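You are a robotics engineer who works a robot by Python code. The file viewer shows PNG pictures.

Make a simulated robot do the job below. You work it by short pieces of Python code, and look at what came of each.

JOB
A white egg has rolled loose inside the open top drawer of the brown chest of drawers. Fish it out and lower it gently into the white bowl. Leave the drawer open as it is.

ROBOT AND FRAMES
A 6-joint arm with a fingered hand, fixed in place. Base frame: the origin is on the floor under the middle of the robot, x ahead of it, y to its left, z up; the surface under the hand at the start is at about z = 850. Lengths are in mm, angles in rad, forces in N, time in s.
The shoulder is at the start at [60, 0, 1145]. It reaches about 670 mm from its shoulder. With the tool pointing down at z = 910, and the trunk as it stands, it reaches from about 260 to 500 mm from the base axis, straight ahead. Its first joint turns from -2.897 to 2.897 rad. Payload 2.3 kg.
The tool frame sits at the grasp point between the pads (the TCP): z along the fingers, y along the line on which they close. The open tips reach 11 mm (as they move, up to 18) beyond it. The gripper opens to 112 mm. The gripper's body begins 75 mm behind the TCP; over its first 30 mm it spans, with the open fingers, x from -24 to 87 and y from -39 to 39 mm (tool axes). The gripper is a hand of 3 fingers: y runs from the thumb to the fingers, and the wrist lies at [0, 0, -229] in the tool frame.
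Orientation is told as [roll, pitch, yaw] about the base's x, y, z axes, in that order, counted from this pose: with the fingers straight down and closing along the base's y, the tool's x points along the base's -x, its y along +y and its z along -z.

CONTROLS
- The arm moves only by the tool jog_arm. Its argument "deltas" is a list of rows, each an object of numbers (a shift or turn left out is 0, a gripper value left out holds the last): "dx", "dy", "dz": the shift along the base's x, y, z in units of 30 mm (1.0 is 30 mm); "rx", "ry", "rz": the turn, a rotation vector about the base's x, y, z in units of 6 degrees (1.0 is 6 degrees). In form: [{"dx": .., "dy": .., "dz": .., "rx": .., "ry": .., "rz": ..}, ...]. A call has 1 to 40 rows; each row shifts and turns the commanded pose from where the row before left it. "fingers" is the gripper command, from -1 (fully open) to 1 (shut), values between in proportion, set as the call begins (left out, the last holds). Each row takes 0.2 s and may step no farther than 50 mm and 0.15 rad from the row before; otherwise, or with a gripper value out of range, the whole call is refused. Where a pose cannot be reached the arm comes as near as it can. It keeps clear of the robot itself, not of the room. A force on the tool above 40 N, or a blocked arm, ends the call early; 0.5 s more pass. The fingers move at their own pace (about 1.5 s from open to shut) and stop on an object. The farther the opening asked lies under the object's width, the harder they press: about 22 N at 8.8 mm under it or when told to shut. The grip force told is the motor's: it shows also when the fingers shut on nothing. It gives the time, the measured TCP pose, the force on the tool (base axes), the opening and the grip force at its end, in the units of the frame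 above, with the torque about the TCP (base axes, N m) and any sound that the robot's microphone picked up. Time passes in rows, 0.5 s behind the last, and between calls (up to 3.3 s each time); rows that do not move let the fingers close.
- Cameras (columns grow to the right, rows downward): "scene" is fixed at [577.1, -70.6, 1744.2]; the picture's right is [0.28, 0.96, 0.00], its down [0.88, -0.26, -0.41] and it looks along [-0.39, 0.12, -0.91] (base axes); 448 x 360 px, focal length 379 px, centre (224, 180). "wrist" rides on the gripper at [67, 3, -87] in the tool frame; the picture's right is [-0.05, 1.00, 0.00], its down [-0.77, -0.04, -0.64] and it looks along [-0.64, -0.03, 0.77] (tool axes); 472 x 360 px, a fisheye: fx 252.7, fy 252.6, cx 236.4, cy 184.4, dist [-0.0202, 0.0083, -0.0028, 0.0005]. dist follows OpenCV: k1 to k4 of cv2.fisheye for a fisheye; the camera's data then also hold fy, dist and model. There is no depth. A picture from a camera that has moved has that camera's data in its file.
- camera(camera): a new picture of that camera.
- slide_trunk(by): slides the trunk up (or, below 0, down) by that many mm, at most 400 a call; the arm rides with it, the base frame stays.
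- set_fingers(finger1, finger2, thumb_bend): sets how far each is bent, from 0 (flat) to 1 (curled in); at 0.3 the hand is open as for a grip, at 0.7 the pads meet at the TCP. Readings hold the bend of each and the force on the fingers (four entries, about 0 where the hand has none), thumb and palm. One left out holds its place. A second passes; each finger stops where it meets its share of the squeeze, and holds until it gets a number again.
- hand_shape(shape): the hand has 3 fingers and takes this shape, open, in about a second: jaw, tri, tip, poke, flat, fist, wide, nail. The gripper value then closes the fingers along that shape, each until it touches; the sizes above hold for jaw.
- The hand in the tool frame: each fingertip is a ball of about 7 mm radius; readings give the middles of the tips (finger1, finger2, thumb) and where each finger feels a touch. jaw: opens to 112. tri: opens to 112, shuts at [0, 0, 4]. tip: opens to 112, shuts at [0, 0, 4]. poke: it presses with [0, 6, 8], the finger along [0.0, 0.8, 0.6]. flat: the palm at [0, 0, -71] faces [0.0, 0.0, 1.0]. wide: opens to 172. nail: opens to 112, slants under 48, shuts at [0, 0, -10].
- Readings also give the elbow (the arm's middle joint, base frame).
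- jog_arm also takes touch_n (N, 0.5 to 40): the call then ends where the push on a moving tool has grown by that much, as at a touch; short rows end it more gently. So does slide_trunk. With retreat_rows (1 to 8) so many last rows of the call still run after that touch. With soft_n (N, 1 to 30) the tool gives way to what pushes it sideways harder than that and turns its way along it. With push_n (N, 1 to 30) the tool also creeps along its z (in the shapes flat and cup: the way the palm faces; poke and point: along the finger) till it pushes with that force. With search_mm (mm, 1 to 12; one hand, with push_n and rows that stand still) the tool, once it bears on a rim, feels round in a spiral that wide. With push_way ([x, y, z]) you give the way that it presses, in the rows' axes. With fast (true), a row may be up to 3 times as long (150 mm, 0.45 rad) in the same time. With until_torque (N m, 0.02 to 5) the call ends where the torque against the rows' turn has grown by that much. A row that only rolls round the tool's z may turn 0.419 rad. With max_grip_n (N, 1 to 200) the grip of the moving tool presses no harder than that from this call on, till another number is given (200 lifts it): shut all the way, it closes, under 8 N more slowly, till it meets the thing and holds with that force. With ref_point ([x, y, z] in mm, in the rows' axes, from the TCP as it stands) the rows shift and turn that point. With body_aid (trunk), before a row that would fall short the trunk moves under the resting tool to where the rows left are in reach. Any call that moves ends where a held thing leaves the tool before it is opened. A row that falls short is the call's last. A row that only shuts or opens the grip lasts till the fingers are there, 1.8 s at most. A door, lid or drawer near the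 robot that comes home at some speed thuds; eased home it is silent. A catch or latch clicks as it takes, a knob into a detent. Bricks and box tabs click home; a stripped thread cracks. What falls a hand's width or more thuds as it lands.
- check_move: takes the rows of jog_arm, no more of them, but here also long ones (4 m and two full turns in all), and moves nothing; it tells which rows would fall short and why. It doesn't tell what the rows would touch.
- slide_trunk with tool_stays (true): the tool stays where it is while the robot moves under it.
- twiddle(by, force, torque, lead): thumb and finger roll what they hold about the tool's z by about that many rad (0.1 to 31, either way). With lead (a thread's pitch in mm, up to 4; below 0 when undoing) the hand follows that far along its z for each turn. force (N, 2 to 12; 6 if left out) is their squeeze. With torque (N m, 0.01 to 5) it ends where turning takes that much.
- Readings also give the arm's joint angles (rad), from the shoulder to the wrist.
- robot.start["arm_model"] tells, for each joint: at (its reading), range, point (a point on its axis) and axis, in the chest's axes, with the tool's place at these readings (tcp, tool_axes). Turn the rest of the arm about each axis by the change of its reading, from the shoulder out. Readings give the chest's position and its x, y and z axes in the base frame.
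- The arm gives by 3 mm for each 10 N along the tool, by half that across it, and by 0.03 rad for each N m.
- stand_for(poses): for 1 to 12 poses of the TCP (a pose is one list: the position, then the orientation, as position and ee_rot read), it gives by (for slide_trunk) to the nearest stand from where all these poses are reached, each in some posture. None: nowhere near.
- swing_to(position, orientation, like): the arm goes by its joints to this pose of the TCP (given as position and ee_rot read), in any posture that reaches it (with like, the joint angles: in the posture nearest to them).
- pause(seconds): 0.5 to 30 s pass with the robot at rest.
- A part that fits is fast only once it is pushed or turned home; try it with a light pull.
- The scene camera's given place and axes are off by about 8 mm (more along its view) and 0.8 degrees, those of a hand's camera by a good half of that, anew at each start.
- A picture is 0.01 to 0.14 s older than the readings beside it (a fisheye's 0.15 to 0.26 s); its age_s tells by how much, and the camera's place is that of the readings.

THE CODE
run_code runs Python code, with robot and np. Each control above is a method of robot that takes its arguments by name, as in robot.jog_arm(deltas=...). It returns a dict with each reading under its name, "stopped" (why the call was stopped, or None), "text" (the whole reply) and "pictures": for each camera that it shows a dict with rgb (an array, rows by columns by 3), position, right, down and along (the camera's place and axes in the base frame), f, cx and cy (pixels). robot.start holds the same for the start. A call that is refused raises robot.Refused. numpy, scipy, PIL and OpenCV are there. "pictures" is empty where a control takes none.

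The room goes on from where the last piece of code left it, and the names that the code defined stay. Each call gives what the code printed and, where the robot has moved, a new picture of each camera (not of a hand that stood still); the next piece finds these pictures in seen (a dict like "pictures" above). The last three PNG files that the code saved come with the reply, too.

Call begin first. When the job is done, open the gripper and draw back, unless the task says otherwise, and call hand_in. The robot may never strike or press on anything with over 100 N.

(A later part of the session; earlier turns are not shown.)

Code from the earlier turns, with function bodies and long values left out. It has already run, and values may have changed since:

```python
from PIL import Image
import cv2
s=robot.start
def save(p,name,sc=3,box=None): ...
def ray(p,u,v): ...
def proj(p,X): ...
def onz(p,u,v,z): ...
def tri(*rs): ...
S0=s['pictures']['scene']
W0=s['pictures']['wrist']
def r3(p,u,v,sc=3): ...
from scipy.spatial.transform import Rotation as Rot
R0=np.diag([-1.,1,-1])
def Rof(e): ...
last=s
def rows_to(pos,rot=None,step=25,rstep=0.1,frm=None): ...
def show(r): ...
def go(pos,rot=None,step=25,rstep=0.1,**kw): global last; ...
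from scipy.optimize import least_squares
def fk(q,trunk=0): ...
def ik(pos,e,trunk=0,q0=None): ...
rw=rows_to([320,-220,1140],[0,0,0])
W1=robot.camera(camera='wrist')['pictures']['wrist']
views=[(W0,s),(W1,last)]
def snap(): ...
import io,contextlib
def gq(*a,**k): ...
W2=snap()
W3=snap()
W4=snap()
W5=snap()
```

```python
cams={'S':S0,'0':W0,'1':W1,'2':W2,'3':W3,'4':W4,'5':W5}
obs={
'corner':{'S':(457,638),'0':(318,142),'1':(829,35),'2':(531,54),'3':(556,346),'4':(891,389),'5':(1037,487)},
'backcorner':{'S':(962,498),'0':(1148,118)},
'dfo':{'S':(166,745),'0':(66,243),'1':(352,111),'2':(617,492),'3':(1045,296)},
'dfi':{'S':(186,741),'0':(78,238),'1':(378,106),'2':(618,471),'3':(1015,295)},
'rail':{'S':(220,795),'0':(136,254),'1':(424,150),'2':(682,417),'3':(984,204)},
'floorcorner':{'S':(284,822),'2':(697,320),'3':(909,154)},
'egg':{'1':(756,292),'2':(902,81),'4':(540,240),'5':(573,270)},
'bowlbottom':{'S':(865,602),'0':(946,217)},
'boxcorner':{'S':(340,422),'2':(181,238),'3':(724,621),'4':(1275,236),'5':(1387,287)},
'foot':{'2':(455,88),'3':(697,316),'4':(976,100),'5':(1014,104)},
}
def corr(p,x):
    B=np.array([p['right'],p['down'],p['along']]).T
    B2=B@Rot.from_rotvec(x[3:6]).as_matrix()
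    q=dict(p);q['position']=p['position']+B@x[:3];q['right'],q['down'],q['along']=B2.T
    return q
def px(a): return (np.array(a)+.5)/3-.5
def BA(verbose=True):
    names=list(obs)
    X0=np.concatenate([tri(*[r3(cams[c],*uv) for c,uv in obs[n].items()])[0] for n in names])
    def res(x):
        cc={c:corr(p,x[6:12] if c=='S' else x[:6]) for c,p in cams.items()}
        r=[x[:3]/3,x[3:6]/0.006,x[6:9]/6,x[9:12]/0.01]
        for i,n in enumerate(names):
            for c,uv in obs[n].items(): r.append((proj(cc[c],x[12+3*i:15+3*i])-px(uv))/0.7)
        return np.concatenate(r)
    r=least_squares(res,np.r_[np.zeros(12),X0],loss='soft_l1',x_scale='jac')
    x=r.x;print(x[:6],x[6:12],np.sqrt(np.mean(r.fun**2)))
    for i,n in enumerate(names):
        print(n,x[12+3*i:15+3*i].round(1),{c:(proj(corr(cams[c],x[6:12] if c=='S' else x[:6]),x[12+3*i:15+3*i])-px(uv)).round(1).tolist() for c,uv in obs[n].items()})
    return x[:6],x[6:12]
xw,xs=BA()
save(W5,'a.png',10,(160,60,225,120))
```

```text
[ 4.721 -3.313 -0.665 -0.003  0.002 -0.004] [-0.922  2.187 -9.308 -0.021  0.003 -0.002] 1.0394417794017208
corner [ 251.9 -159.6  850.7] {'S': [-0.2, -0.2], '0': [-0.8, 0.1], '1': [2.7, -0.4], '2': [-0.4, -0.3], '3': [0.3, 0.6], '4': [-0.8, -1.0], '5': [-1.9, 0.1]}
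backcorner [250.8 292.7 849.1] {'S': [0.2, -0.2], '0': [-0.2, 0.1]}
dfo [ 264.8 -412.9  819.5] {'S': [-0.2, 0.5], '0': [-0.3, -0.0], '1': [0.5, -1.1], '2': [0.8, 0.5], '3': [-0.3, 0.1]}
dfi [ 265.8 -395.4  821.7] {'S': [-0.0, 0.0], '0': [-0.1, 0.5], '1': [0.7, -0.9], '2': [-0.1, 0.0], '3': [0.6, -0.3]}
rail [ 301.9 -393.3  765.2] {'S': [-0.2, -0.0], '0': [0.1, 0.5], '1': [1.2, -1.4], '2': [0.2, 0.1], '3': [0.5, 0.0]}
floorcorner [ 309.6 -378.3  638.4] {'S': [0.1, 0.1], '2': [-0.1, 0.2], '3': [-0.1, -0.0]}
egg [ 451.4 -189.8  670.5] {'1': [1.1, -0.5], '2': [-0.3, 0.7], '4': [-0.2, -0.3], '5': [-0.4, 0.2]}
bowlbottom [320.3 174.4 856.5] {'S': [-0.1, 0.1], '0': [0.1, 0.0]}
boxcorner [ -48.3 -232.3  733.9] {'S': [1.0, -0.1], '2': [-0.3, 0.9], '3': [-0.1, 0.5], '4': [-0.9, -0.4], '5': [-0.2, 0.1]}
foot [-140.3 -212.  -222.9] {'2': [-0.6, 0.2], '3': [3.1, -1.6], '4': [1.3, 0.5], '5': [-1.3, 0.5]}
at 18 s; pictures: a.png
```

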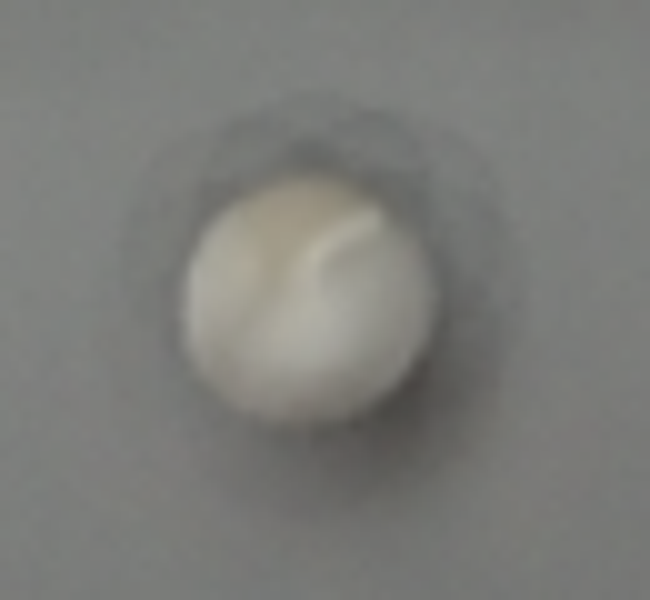

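```python
def ori(yaw,tilt):
    # tilt>0: wrist leans to the camera side
    R=Rot.from_euler('z',yaw,degrees=True).as_matrix()@Rot.from_euler('y',-tilt,degrees=True).as_matrix()
    return Rot.from_matrix(R).as_euler('xyz')
e=ori(50,25); print(e, (Rof(e)@R0)@np.array([0,0,-229]))
last=robot.slide_trunk(by=-130); show(last)
rw=rows_to([405,-255,830],ori(75,12)); print(robot.check_move(deltas=rw)['text'])
```

```text
[ 0.    -0.436  0.873] [-62.209 -74.137 207.544]
stopped None; t 20.5; position [376.1, -248.8, 862.7]; ee_rot [0.001, -0.001, 1.573]; wrist_force [0.6, -0.1, -0.7]; moment [-0.02, -0.07, -0.05]; grip_width 112.0; grip_force 0.0; finger forces [0.0, 0.0, 0.0, 0.0, 0.0, 0.1]; fingertips [[10.5, 61.5, 5.0], [-9.6, 61.7, 5.2], [0.1, -63.3, 3.5]]; joint angles [0.667, 0.878, 0.0, 1.049, -0.414, 1.443, 2.058]; elbow [210.7, -119.9, 1137.1]; trunk travel left (down, up) [-370.0, 220.0]; 
would fall short: row 4 (row 4: the arm is stretched; short by 8.0 mm and 0.052 rad; no clear posture reaches the last pose from here; it does with the tool turned by [-0.07, -0.244, -0.052] rad about the base axes; with body_aid the robot looks for a place from which the rows are in reach)
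fingertips at the last pose, as now bent (base frame): [[343.0, -247.0, 822.0], [348.0, -228.0, 826.0], [466.0, -270.0, 825.0]]
at 20 s; pictures: scene, wrist
```

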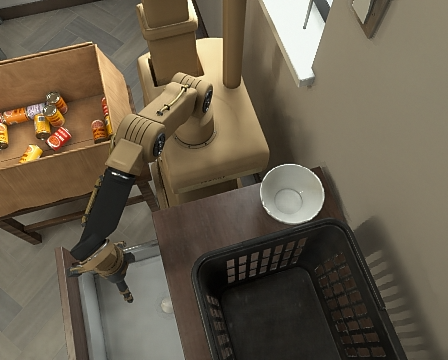

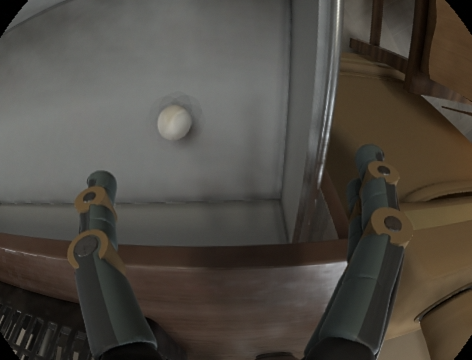

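```python
W6=snap(); save(W6,'a.png'); save(W6,'b.png',12,(140,88,210,153))
```

```text
at 20 s; pictures: a.png, b.png
```

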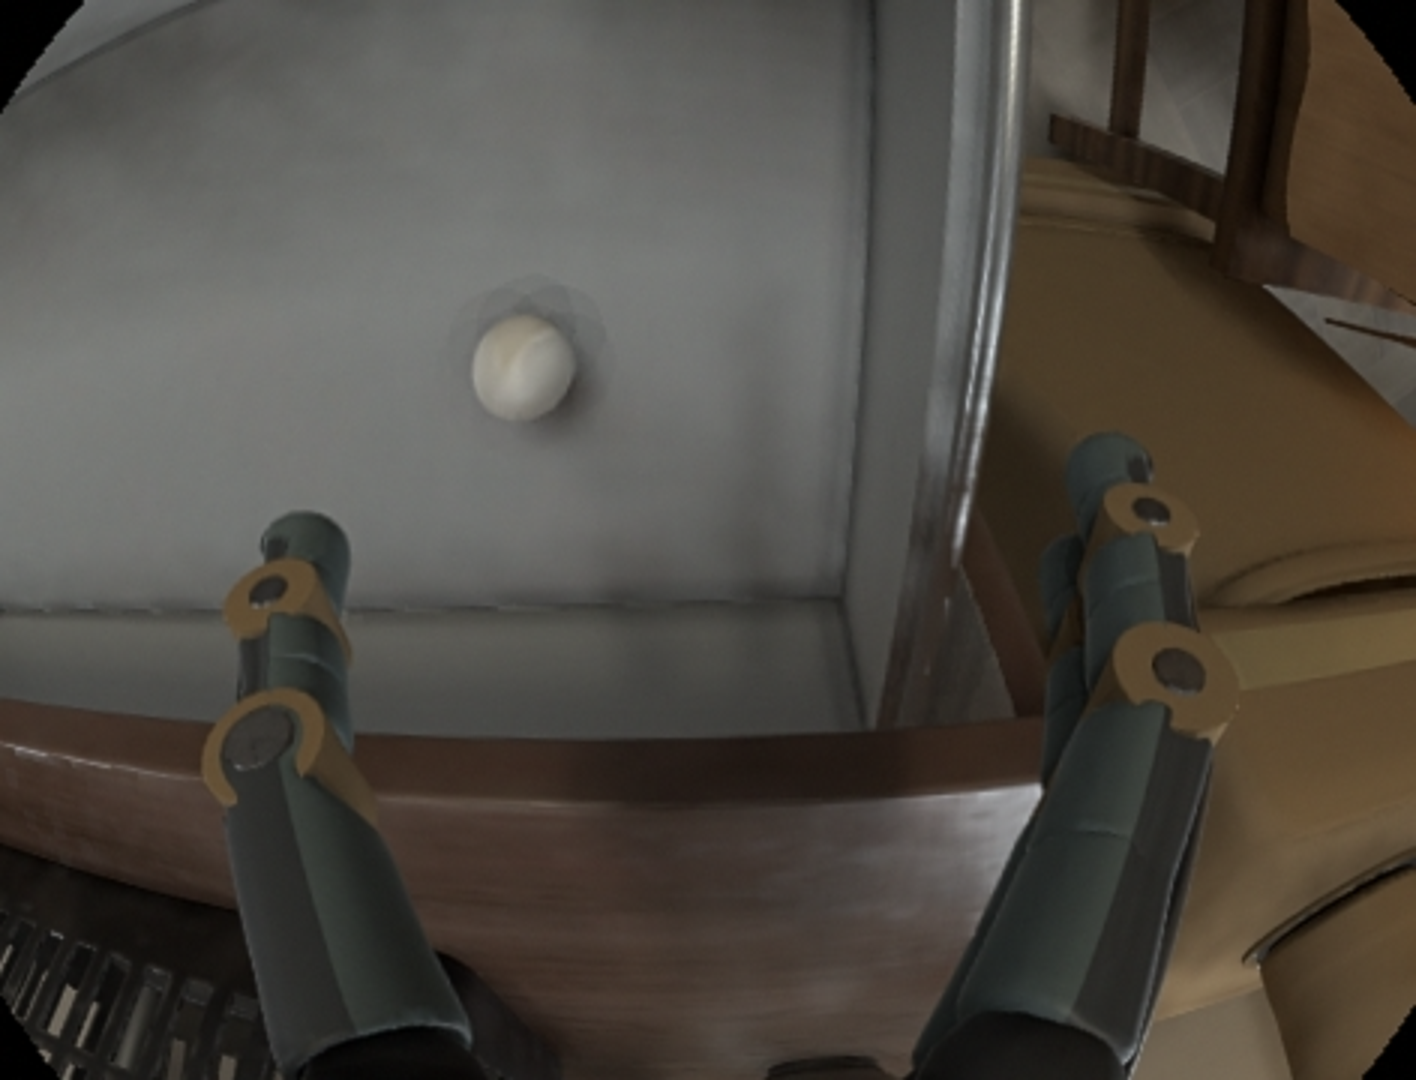

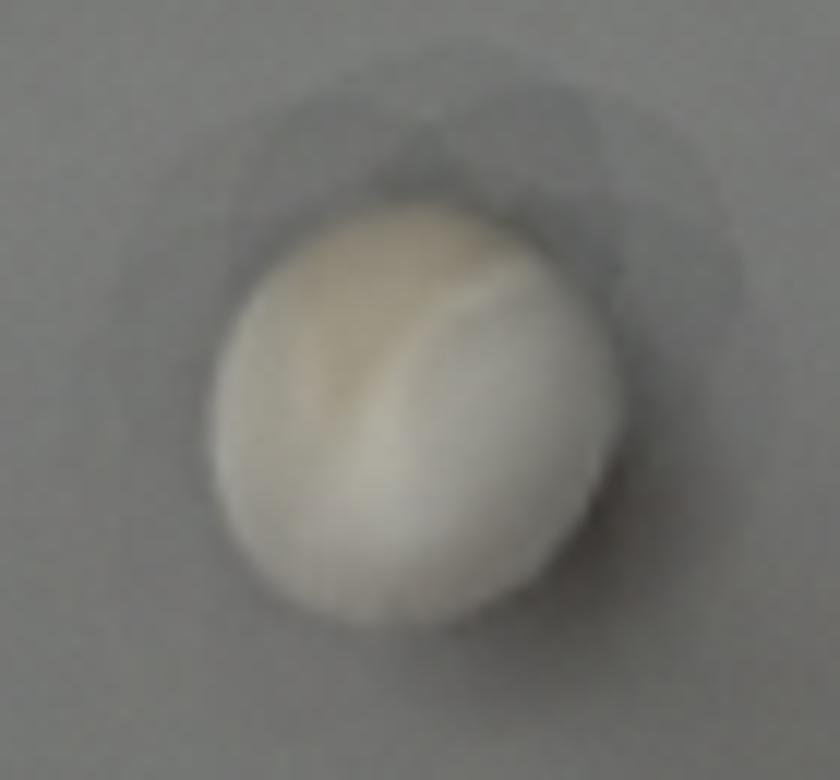

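```python
cams['6']=W6; obs['egg']['6']=(523.5,368); obs.pop('foot',None)
xw,xs=BA()
C6=corr(W6,xw)
print('back corner',[onz(C6,*px((840,598)),z) for z in (635,645,655)])
print('side wall',[onz(C6,*px((868,200)),z) for z in (635,645,655)])
print('edge top',onz(C6,*px((700,803)),850), [onz(C6,*px((700,738)),z) for z in (825,830)])
boxes={'top':([250,-162,825],[950,295,851]),'rail':([295,-395,630],[312,0,772]),'front':([262,-415,620],[950,-392,822]),'frontin':([300,-395,620],[950,-376,760]),'floor':([300,-400,600],[950,0,645]),'basket':([425,-100,850],[950,260,1100]),'side':([262,-145,0],[290,290,850])}
def bd(p,b):
    lo,hi=map(np.array,b); return np.linalg.norm(np.maximum(0,np.maximum(lo-p,p-hi)))
def clear(pos,e,trunk,q0,op=80):
    q,err=ik(np.array(pos,float),e,trunk,q0)
    p,R,J=fk(q,trunk)
    sp=[]
    for sy in (-1,1):
        for z in (5,-20,-45,-70):
            for x in ((-10,10) if sy>0 else (0,)):
                sp.append(('finger',p+R@[x,sy*(op/2+7 if z>-50 else 35),z],8 if z>0 else 13))
    for z in (-100,-130,-160,-190): sp.append(('hand',p+R@[0,0,z],45))
    sp.append(('cam',p+R@[70,0,-92],28))
    sp.append(('wrist',J[5],62))
    for t in np.linspace(0,1,5):
        sp.append(('fore',J[4]+(J[5]-J[4])*t,48)); sp.append(('upper',J[1]+(J[3]-J[1])*t,55))
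    sp.append(('elbow',J[4],50))
    out={}
    for n,c,r in sp:
        for bn,b in boxes.items():
            d=bd(c,b)-r
            if d<45: out[n+'-'+bn]=min(out.get(n+'-'+bn,99),round(d))
    return q,err,out
qq=np.array(last['joint angles'])
for yaw,tilt in [(60,20),(50,20),(50,25),(55,28),(45,25),(40,25),(45,30)]:
    print(yaw,tilt,clear([451,-190,672],ori(yaw,tilt),-160,qq))
```

```text
[ 4.499 -2.693 -0.531 -0.001  0.002 -0.004] [-1.003  1.931 -9.391 -0.021  0.003 -0.003] 0.8935372337980736
corner [ 251.9 -159.6  851. ] {'S': [-0.2, -0.2], '0': [-0.7, 0.1], '1': [2.8, -0.4], '2': [-0.3, -0.3], '3': [0.4, 0.7], '4': [-0.7, -0.9], '5': [-1.7, 0.0]}
backcorner [250.6 292.7 849.3] {'S': [0.2, -0.2], '0': [-0.2, 0.1]}
dfo [ 264.9 -413.   819.4] {'S': [-0.2, 0.5], '0': [-0.3, -0.1], '1': [0.6, -1.1], '2': [0.9, 0.6], '3': [-0.2, 0.1]}
dfi [ 265.9 -395.4  821.7] {'S': [-0.0, -0.0], '0': [-0.1, 0.4], '1': [0.8, -0.9], '2': [-0.1, 0.1], '3': [0.6, -0.2]}
rail [ 301.9 -393.4  764.9] {'S': [-0.2, -0.0], '0': [0.2, 0.5], '1': [1.3, -1.4], '2': [0.2, 0.2], '3': [0.5, 0.1]}
floorcorner [ 309.6 -378.6  636.8] {'S': [0.1, 0.2], '2': [-0.1, 0.2], '3': [-0.1, 0.0]}
egg [ 451.7 -189.2  667.4] {'1': [1.3, -0.7], '2': [-0.5, 0.5], '4': [0.1, -0.3], '5': [-0.2, 0.0], '6': [-0.6, 0.1]}
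bowlbottom [320.2 174.4 856.6] {'S': [-0.2, 0.1], '0': [0.1, 0.0]}
boxcorner [ -48.3 -232.4  733.9] {'S': [1.0, -0.1], '2': [-0.2, 1.0], '3': [-0.1, 0.7], '4': [-0.9, -0.4], '5': [-0.2, 0.1]}
back corner [array([305.951, -22.912, 635.   ]), array([307.963, -32.35 , 645.   ]), array([309.975, -41.788, 655.   ])]
side wall [array([ 305.325, -246.935,  635.   ]), array([ 307.357, -249.223,  645.   ]), array([ 309.389, -251.51 ,  655.   ])]
edge top [ 377.809 -158.113  850.   ] [array([ 378.277, -151.54 ,  825.   ]), array([ 377.901, -158.314,  830.   ])]
60 20 (array([ 0.633,  1.666,  0.   ,  0.271, -0.066,  1.488,  2.48 ]), 2.9, {'finger-floor': 11, 'hand-top': 26, 'wrist-top': 38, 'fore-top': 34, 'upper-top': 30, 'upper-side': 33, 'elbow-top': 39, 'elbow-side': 45})
50 20 (array([0.634, 1.479, 0.   , 0.674, 0.092, 1.181, 2.655]), 0.0, {'finger-floor': 11, 'hand-top': 24, 'wrist-top': 33, 'fore-top': 42})
50 25 (array([0.677, 1.508, 0.   , 0.65 , 0.178, 1.218, 2.55 ]), 0.0, {'finger-floor': 10, 'hand-top': 33, 'wrist-top': 44})
55 28 (array([0.701, 1.696, 0.   , 0.271, 0.08 , 1.493, 2.437]), 1.6, {'finger-floor': 10, 'hand-top': 41, 'fore-top': 34, 'fore-side': 44, 'upper-top': 25, 'upper-side': 30, 'elbow-top': 34, 'elbow-side': 42})
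45 25 (array([0.676, 1.435, 0.   , 0.811, 0.263, 1.081, 2.614]), 0.0, {'finger-floor': 10, 'hand-top': 31, 'cam-rail': 39, 'wrist-top': 38})
40 25 (array([0.673, 1.381, 0.   , 0.934, 0.34 , 0.967, 2.675]), 0.0, {'finger-floor': 10, 'hand-top': 27, 'cam-rail': 33, 'wrist-top': 32, 'fore-top': 43})
45 30 (array([0.719, 1.464, 0.   , 0.796, 0.353, 1.12 , 2.497]), 0.0, {'finger-floor': 10, 'hand-top': 39, 'cam-rail': 36, 'cam-floor': 44})
at 20 s; pictures: none, as the robot has not moved
```

```python
EG=ori(48,26); ZG=(Rof(EG)@R0)[:,2]
egg=np.array([451.7,-189.2,667.4])
wp=[([385,-245,800],ori(72,8)),(egg-80*ZG+[0,-8,0],EG)]
p0,e0=np.array(last['position'])-[0,0,30],np.array(last['ee_rot']); q=qq
for p1,e1 in wp:
    for t in (0.33,0.66,1):
        q,err,o=clear(p0+(np.array(p1)-p0)*t,e0+(e1-e0)*t,-160,q); print(q,err,o)
    p0,e0=np.array(p1),e1
last=robot.slide_trunk(by=-30); show(last)
last=robot.jog_arm(deltas=[{}]*3,fingers=-0.45,max_grip_n=6); show(last)
print(robot.check_move(deltas=rows_to(*wp[0])+rows_to(*wp[1],frm=dict(position=wp[0][0],ee_rot=wp[0][1])))['text'])
```

```text
[ 0.683  0.941  0.     0.993 -0.381  1.464  2.125] 0.0 {'finger-rail': 40}
[ 0.7    0.993  0.     0.944 -0.344  1.483  2.191] 0.0 {'finger-rail': 32}
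[ 0.719  1.037  0.     0.915 -0.293  1.48   2.262] 0.0 {'finger-rail': 25}
[ 0.74   1.144  0.     0.815 -0.19   1.498  2.335] 0.0 {'finger-rail': 33, 'finger-top': 43}
[ 0.761  1.22   0.     0.787 -0.049  1.443  2.415] 0.0 {'finger-rail': 41, 'finger-top': 38, 'cam-rail': 41}
[0.78  1.268 0.    0.836 0.14  1.316 2.48 ] 0.0 {'finger-top': 43, 'cam-rail': 23}
stopped None; t 21.5; position [376.3, -248.1, 832.2]; ee_rot [0.003, -0.003, 1.573]; wrist_force [-0.5, 0.2, 0.4]; moment [0.0, -0.02, 0.01]; grip_width 112.0; grip_force 0.1; finger forces [0.0, 0.0, 0.1, 0.0, 0.1, 0.1]; fingertips [[10.5, 61.5, 5.0], [-9.6, 61.7, 5.2], [0.1, -63.3, 3.5]]; joint angles [0.667, 0.885, 0.0, 1.051, -0.41, 1.433, 2.063]; elbow [213.9, -122.3, 1108.2]; trunk travel left (down, up) [-340.0, 250.0]; 
stopped None; t 23.5; position [376.2, -248.1, 831.9]; ee_rot [0.001, -0.003, 1.573]; wrist_force [0.7, 0.9, -0.6]; moment [0.02, 0.03, -0.01]; grip_width 80.9; grip_force 0.2; finger forces [0.1, 0.0, 0.0, 0.0, 0.0, 0.0]; fingertips [[9.6, 46.9, 5.0], [-10.0, 47.1, 5.0], [0.0, -48.9, 4.5]]; joint angles [0.667, 0.887, 0.0, 1.051, -0.41, 1.431, 2.063]; elbow [213.9, -122.3, 1108.2]; trunk travel left (down, up) [-340.0, 250.0]; 
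every row is in reach
fingertips at the last pose, as now bent (base frame): [[389.0, -197.0, 730.0], [401.0, -184.0, 739.0], [466.0, -256.0, 735.0]]
at 24 s; pictures: scene, wrist
```

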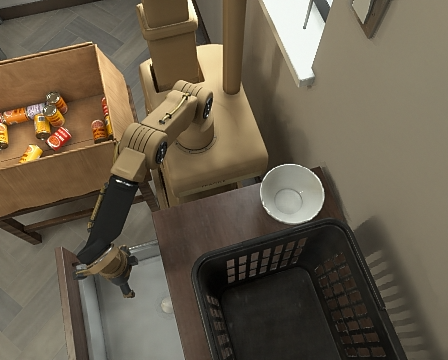

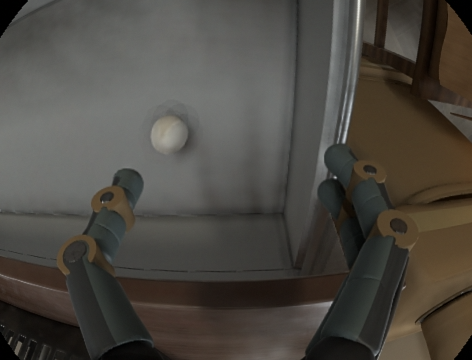

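```python
W7=snap()
gq(*wp[0],step=12,rstep=0.06,touch_n=6)
if not last['stopped']:
    gq(*wp[1],step=12,rstep=0.06,touch_n=6)
last=robot.pause(seconds=0.5)
W8=snap(); save(W8,'a.png')
S8=robot.camera(camera='scene')['pictures']['scene']; save(S8,'b.png',5,(30,130,260,360))
```

```text
stopped None; t 25.2; position [385.5, -246.7, 799.3]; ee_rot [0.01, -0.136, 1.248]; wrist_force [0.3, -0.1, -1.0]; moment [0.0, -0.01, 0.03]; grip_width 80.9; grip_force 0.0; finger forces [0.0, 0.0, 0.1, 0.0, 0.0, 0.0]; fingertips [[9.6, 46.9, 5.0], [-10.0, 47.1, 5.0], [0.0, -48.9, 4.5]]; joint angles [0.716, 1.056, 0.0, 0.881, -0.311, 1.508, 2.265]; elbow [225.1, -139.5, 1074.8]; trunk travel left (down, up) [-340.0, 250.0]; 
stopped None; t 28.9; position [428.7, -223.1, 739.5]; ee_rot [-0.005, -0.457, 0.839]; wrist_force [-1.2, 0.7, 0.8]; moment [0.0, 0.03, -0.02]; grip_width 80.9; grip_force 0.0; finger forces [0.1, 0.1, 0.1, 0.1, 0.0, 0.1]; fingertips [[9.6, 46.9, 5.0], [-10.0, 47.1, 5.0], [0.0, -48.9, 4.5]]; joint angles [0.782, 1.257, 0.0, 0.86, 0.15, 1.3, 2.475]; elbow [219.5, -158.0, 1030.5]; trunk travel left (down, up) [-340.0, 250.0];
at 29 s; pictures: scene, wrist, a.png, b.png
```

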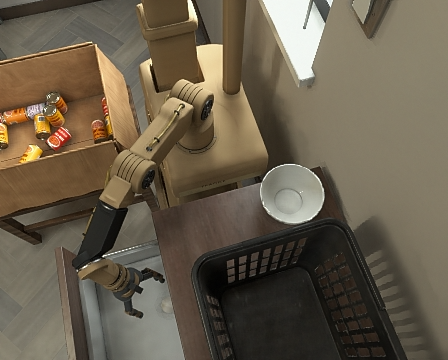

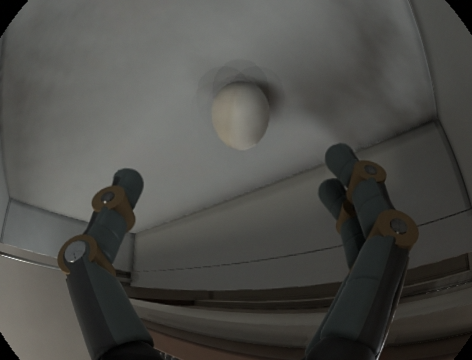

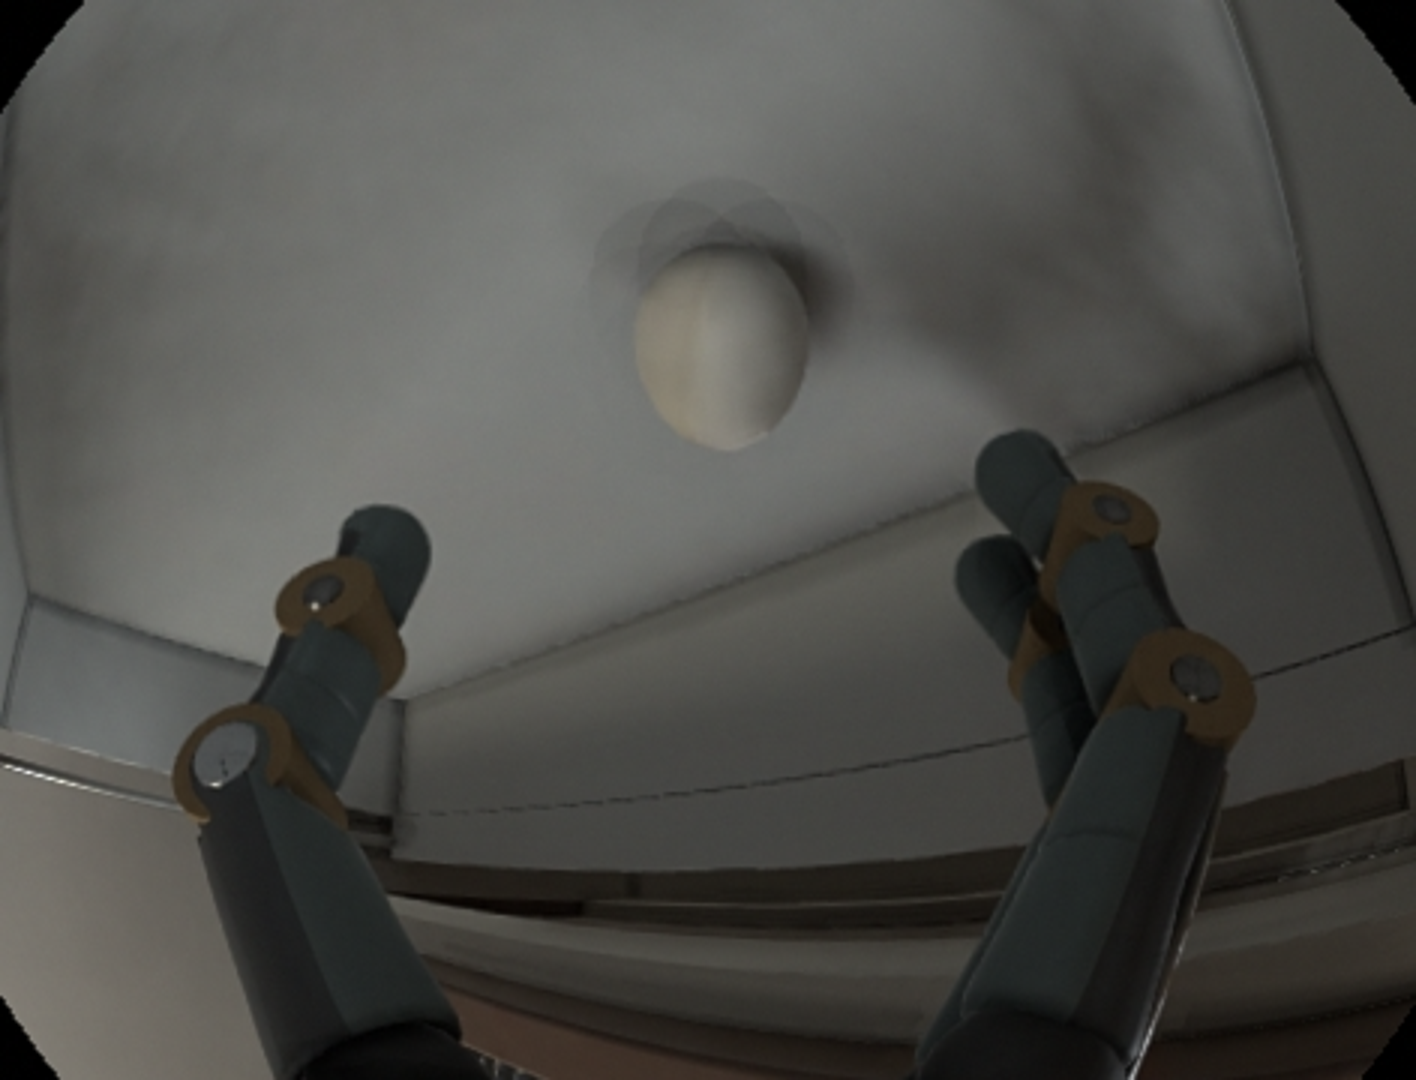

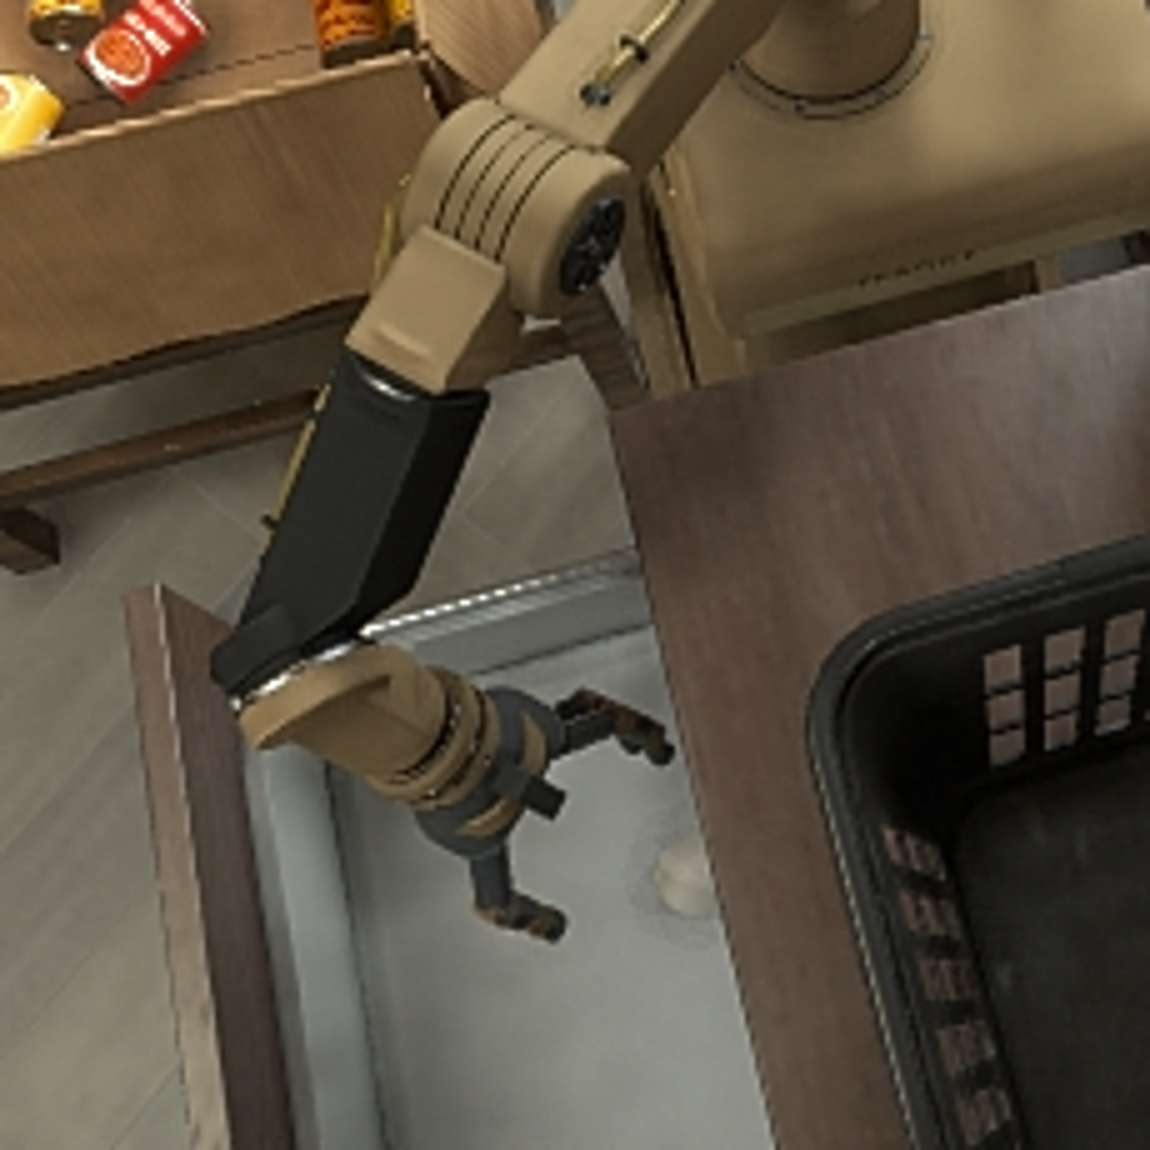

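```python
def tipw(r):
    R=Rof(r['ee_rot'])@R0
    return [np.array(r['position'])+R@np.array(t) for t in r['fingertips']]
C8=corr(W8,xw)
for t in tipw(last): print(((proj(C8,t)+.5)*3).round(), ((proj(W8,t)+.5)*3).round(), 3*252.7*7/np.linalg.norm(t-C8['position']))
cams['8']=W8; obs['egg']['8']=(722,347)
cams['7']=W7; obs['egg']['7']=(169.3*3+1,135*3+1)
obs['backfloor']={'6':(842,598),'8':(1311,360)}
obs['floorfar']={'1':(603,716),'2':(1366,360),'8':(30,595)}
xw,xs=BA()
C8=corr(W8,xw)
for t in tipw(last): print(((proj(C8,t)+.5)*3).round())
E,_=tri(*[r3(corr(cams[c],xw),*uv) for c,uv in obs['egg'].items()]);print(E,_)
d=np.linalg.norm(E-C8['position']);print(d,(808-636)/3/252.7*d,(451-245)/3/252.7*d)
```

```text
[992. 471.] [1021.  454.] 46.00225503098267
[971. 571.] [999. 555.] 41.877030169394565
[382. 544.] [407. 529.] 41.77340363687824
[ 3.191 -3.084 -0.795 -0.002  0.004 -0.002] [-0.8    1.617 -9.308 -0.022  0.002 -0.003] 0.9137390432082264
corner [ 251.8 -159.4  850.9] {'S': [-0.1, -0.3], '0': [-0.7, 0.1], '1': [3.1, -0.3], '2': [-0.1, -0.3], '3': [0.5, 0.8], '4': [-0.4, -0.8], '5': [-1.3, 0.1]}
backcorner [250.6 292.6 849.6] {'S': [0.2, -0.2], '0': [-0.2, 0.1]}
dfo [ 264.6 -413.3  818.5] {'S': [-0.2, 0.4], '0': [-0.5, -0.1], '1': [0.5, -1.2], '2': [1.0, 0.5], '3': [-0.3, 0.1]}
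dfi [ 265.5 -395.8  820.7] {'S': [-0.0, -0.0], '0': [-0.3, 0.4], '1': [0.8, -1.1], '2': [0.0, -0.0], '3': [0.6, -0.3]}
rail [ 301.7 -393.9  763.8] {'S': [-0.2, 0.0], '0': [0.0, 0.5], '1': [1.2, -1.5], '2': [0.2, 0.1], '3': [0.5, 0.0]}
floorcorner [ 309.7 -378.7  637.4] {'S': [0.1, 0.1], '2': [-0.1, 0.2], '3': [-0.2, -0.0]}
egg [ 451.9 -188.4  666.3] {'1': [1.5, -0.9], '2': [-0.7, 0.0], '4': [0.1, -0.1], '5': [-0.0, 0.3], '6': [-0.1, 0.4], '8': [-0.6, 0.2], '7': [0.1, -0.5]}
bowlbottom [320.1 174.3 856.8] {'S': [-0.2, 0.1], '0': [0.1, 0.0]}
boxcorner [ -47.1 -232.5  735.5] {'S': [0.9, -0.1], '2': [-0.4, 1.3], '3': [-0.0, 0.6], '4': [-1.2, -0.4], '5': [-0.3, 0.2]}
backfloor [307.1 -27.8 640.6] {'6': [-0.5, 0.0], '8': [0.3, -0.1]}
floorfar [1002.4 -380.   636.2] {'1': [1.6, 0.3], '2': [-0.5, 0.9], '8': [0.1, -0.1]}
[997. 473.]
[976. 572.]
[388. 546.]
[ 451.9 -189.4  667.9] [3.1, 1.5, 0.7, 0.4, 0.6, 1.4, 0.7]
183.5462931789406 41.643533078456386 49.875394268383815
at 29 s; pictures: none, as the robot has not moved
```

```python
egg=np.array([452,-189,666.5])
gq(egg-32*ZG,EG,step=8,touch_n=4)
last=robot.pause(seconds=0.5)
W9=snap(); C9=corr(W9,xw)
im=cv2.resize(W9['rgb'],None,fx=3,fy=3,interpolation=cv2.INTER_CUBIC)
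for X in [egg]+tipw(last): cv2.drawMarker(im,tuple(((proj(C9,X)+.5)*3).astype(int).tolist()),(255,0,0),cv2.MARKER_CROSS,20,1)
Image.fromarray(im).save('a.png')
print((Rof(last['ee_rot'])@R0).T@(egg-last['position']))
```

```text
stopped None; t 32.0; position [441.4, -198.7, 695.8]; ee_rot [-0.006, -0.454, 0.842]; wrist_force [0.6, 0.1, 0.0]; moment [0.0, 0.01, -0.02]; grip_width 80.9; grip_force 0.0; finger forces [0.0, 0.0, 0.1, 0.1, 0.0, 0.1]; fingertips [[9.6, 46.9, 5.0], [-10.0, 47.1, 5.0], [0.0, -48.9, 4.5]]; joint angles [0.717, 1.36, 0.0, 0.866, 0.243, 1.152, 2.513]; elbow [233.7, -152.5, 1003.9]; trunk travel left (down, up) [-340.0, 250.0]; 
[ 0.128 -1.311 32.819]
at 33 s; pictures: scene, wrist, a.png
```

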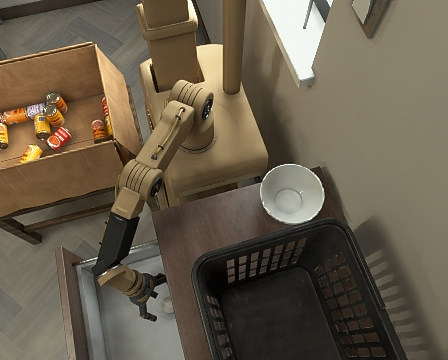

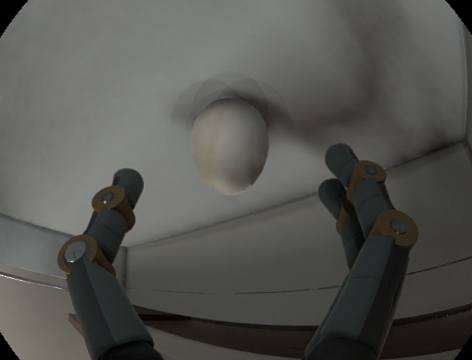

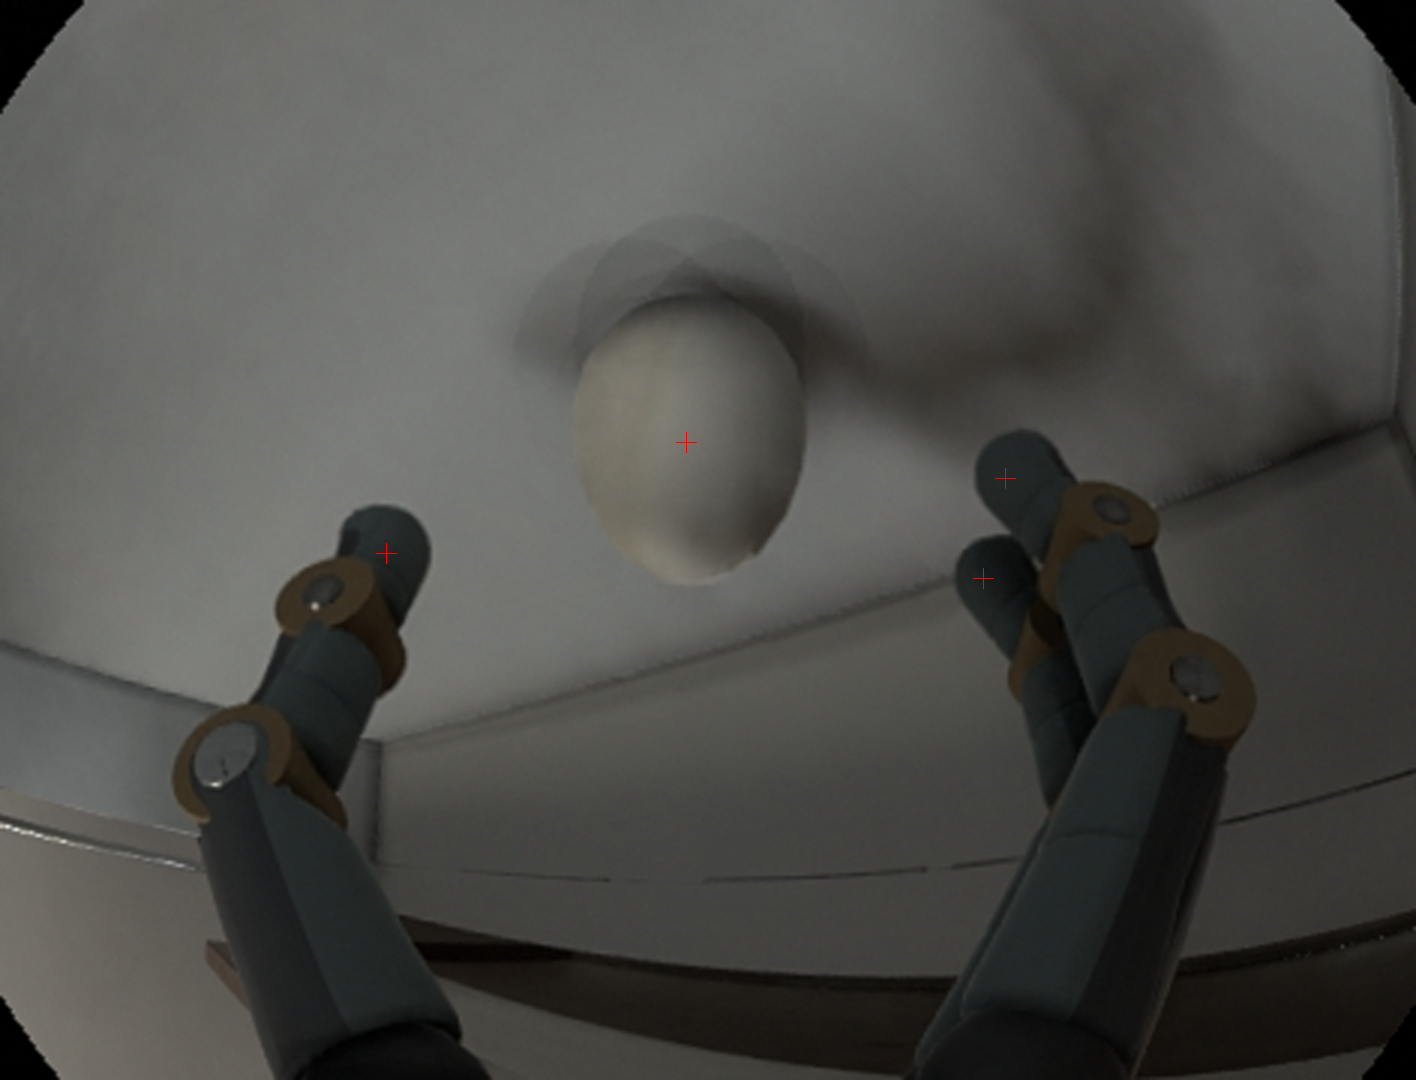

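```python
def mark(p,pts,name='a.png'):
    C=corr(p,xw)
    im=cv2.resize(p['rgb'],None,fx=3,fy=3,interpolation=cv2.INTER_CUBIC)
    for X in pts: cv2.drawMarker(im,tuple(((proj(C,X)+.5)*3).astype(int).tolist()),(255,0,0),cv2.MARKER_CROSS,20,1)
    Image.fromarray(im).save(name)
gq(egg-1.5*ZG+[0,0,-0.5],EG,step=6,touch_n=4)
if not last['stopped']:
    last=robot.jog_arm(deltas=[{}]*3,fingers=0.0,max_grip_n=5); show(last)
W10=snap(); mark(W10,[egg]+tipw(last))
print((Rof(last['ee_rot'])@R0).T@(egg-last['position']))
```

```text
stopped None; t 34.2; position [449.8, -189.6, 667.5]; ee_rot [0.003, -0.45, 0.838]; wrist_force [0.1, -0.8, -0.3]; moment [0.02, 0.0, 0.0]; grip_width 80.9; grip_force 0.1; finger forces [0.0, 0.1, 0.0, 0.0, 0.1, 0.0]; fingertips [[9.6, 46.9, 5.0], [-10.0, 47.1, 5.0], [0.0, -48.9, 4.5]]; joint angles [0.682, 1.503, 0.0, 0.691, 0.222, 1.175, 2.559]; elbow [238.7, -144.6, 971.2]; trunk travel left (down, up) [-340.0, 250.0]; 
stopped None; t 36.3; position [449.8, -189.9, 667.7]; ee_rot [0.003, -0.45, 0.838]; wrist_force [0.3, -0.2, 0.3]; moment [-0.01, 0.04, 0.02]; grip_width 56.0; grip_force 0.1; finger forces [0.0, 0.0, 0.1, 0.0, 0.0, 0.0]; fingertips [[9.8, 34.3, 3.4], [-9.6, 34.3, 3.8], [0.5, -35.9, 4.7]]; joint angles [0.682, 1.501, 0.0, 0.693, 0.223, 1.173, 2.559]; elbow [238.7, -144.6, 971.2]; trunk travel left (down, up) [-340.0, 250.0]; 
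[-1.406 -1.039  2.009]
at 36 s; pictures: scene, wrist, a.png
```

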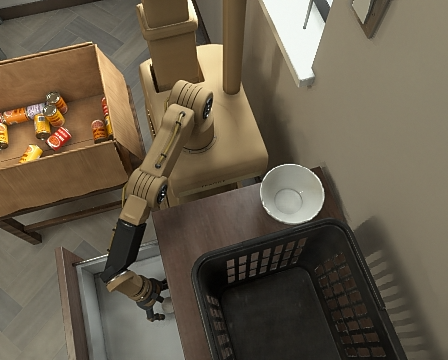

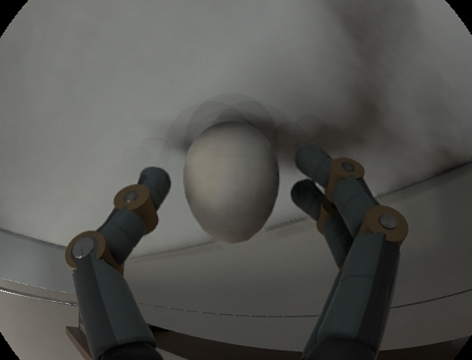

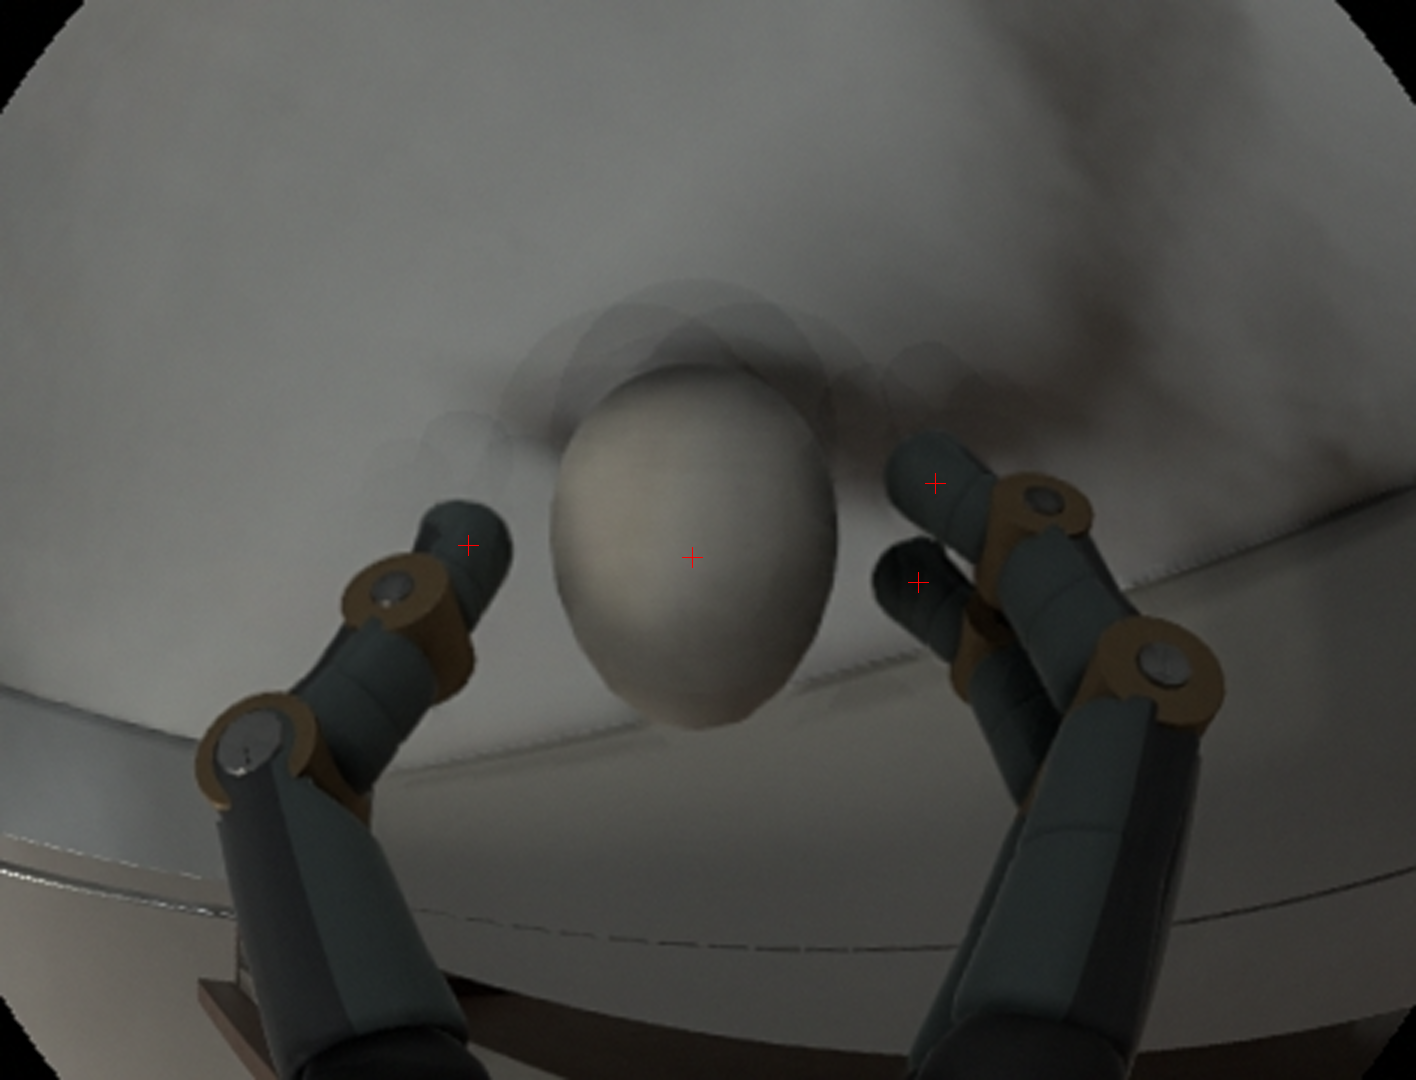

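```python
last=robot.jog_arm(deltas=[dict(dz=-2/30,dx=0.5/30)]); show(last)
last=robot.jog_arm(deltas=[{}]*8,fingers=1,max_grip_n=5); print(last['text'])
W11=snap(); mark(W11,[egg]+tipw(last))
```

```text
stopped None; t 36.8; position [452.3, -189.3, 664.6]; ee_rot [0.003, -0.45, 0.838]; wrist_force [0.1, 0.2, -0.1]; moment [-0.03, -0.01, -0.03]; grip_width 55.9; grip_force 0.0; finger forces [0.1, 0.0, 0.0, 0.0, 0.0, 0.0]; fingertips [[10.1, 34.7, 4.3], [-10.3, 35.1, 3.9], [0.5, -35.9, 4.7]]; joint angles [0.681, 1.522, 0.0, 0.658, 0.215, 1.187, 2.564]; elbow [236.6, -144.8, 968.5]; trunk travel left (down, up) [-340.0, 250.0]; 
t: 39.2
position: [452.3, -189.3, 664.5]
ee_rot: [0.003, -0.45, 0.838]
wrist_force: [0.1, -0.1, 0.3]
mean force: [0.0, -0.14, -0.05]
moment: [-0.02, -0.01, -0.01]
grip_width: 36.0
grip_force: 4.8
shape: jaw
bend: [0.57, 0.57, 0.58]
finger forces: [2.1, 2.2, 0.0, 0.0, 4.3, 0.0]
fingertips: [[9.9, 25.0, 3.5], [-10.3, 25.3, 3.8], [0.1, -26.2, 3.7]]
touch: [[7.9, 20.1, 3.8], [-7.5, 21.0, 4.0], [-0.1, -20.4, 3.9]]
joint angles: [0.681, 1.522, 0.0, 0.658, 0.215, 1.187, 2.564]
elbow: [240.0, -146.1, 967.1]
joints allow a turn about the tool's z of: [0.349, -5.585]
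trunk travel left (down, up): [-340.0, 250.0]
chest position: [0.1, 1.3, 985.9]
chest axes: [[1.0, 0.0, 0.0002], [0.0, 1.0, -0.0003], [-0.0002, 0.0003, 1.0]]
at 39 s; pictures: scene, wrist, a.png
```

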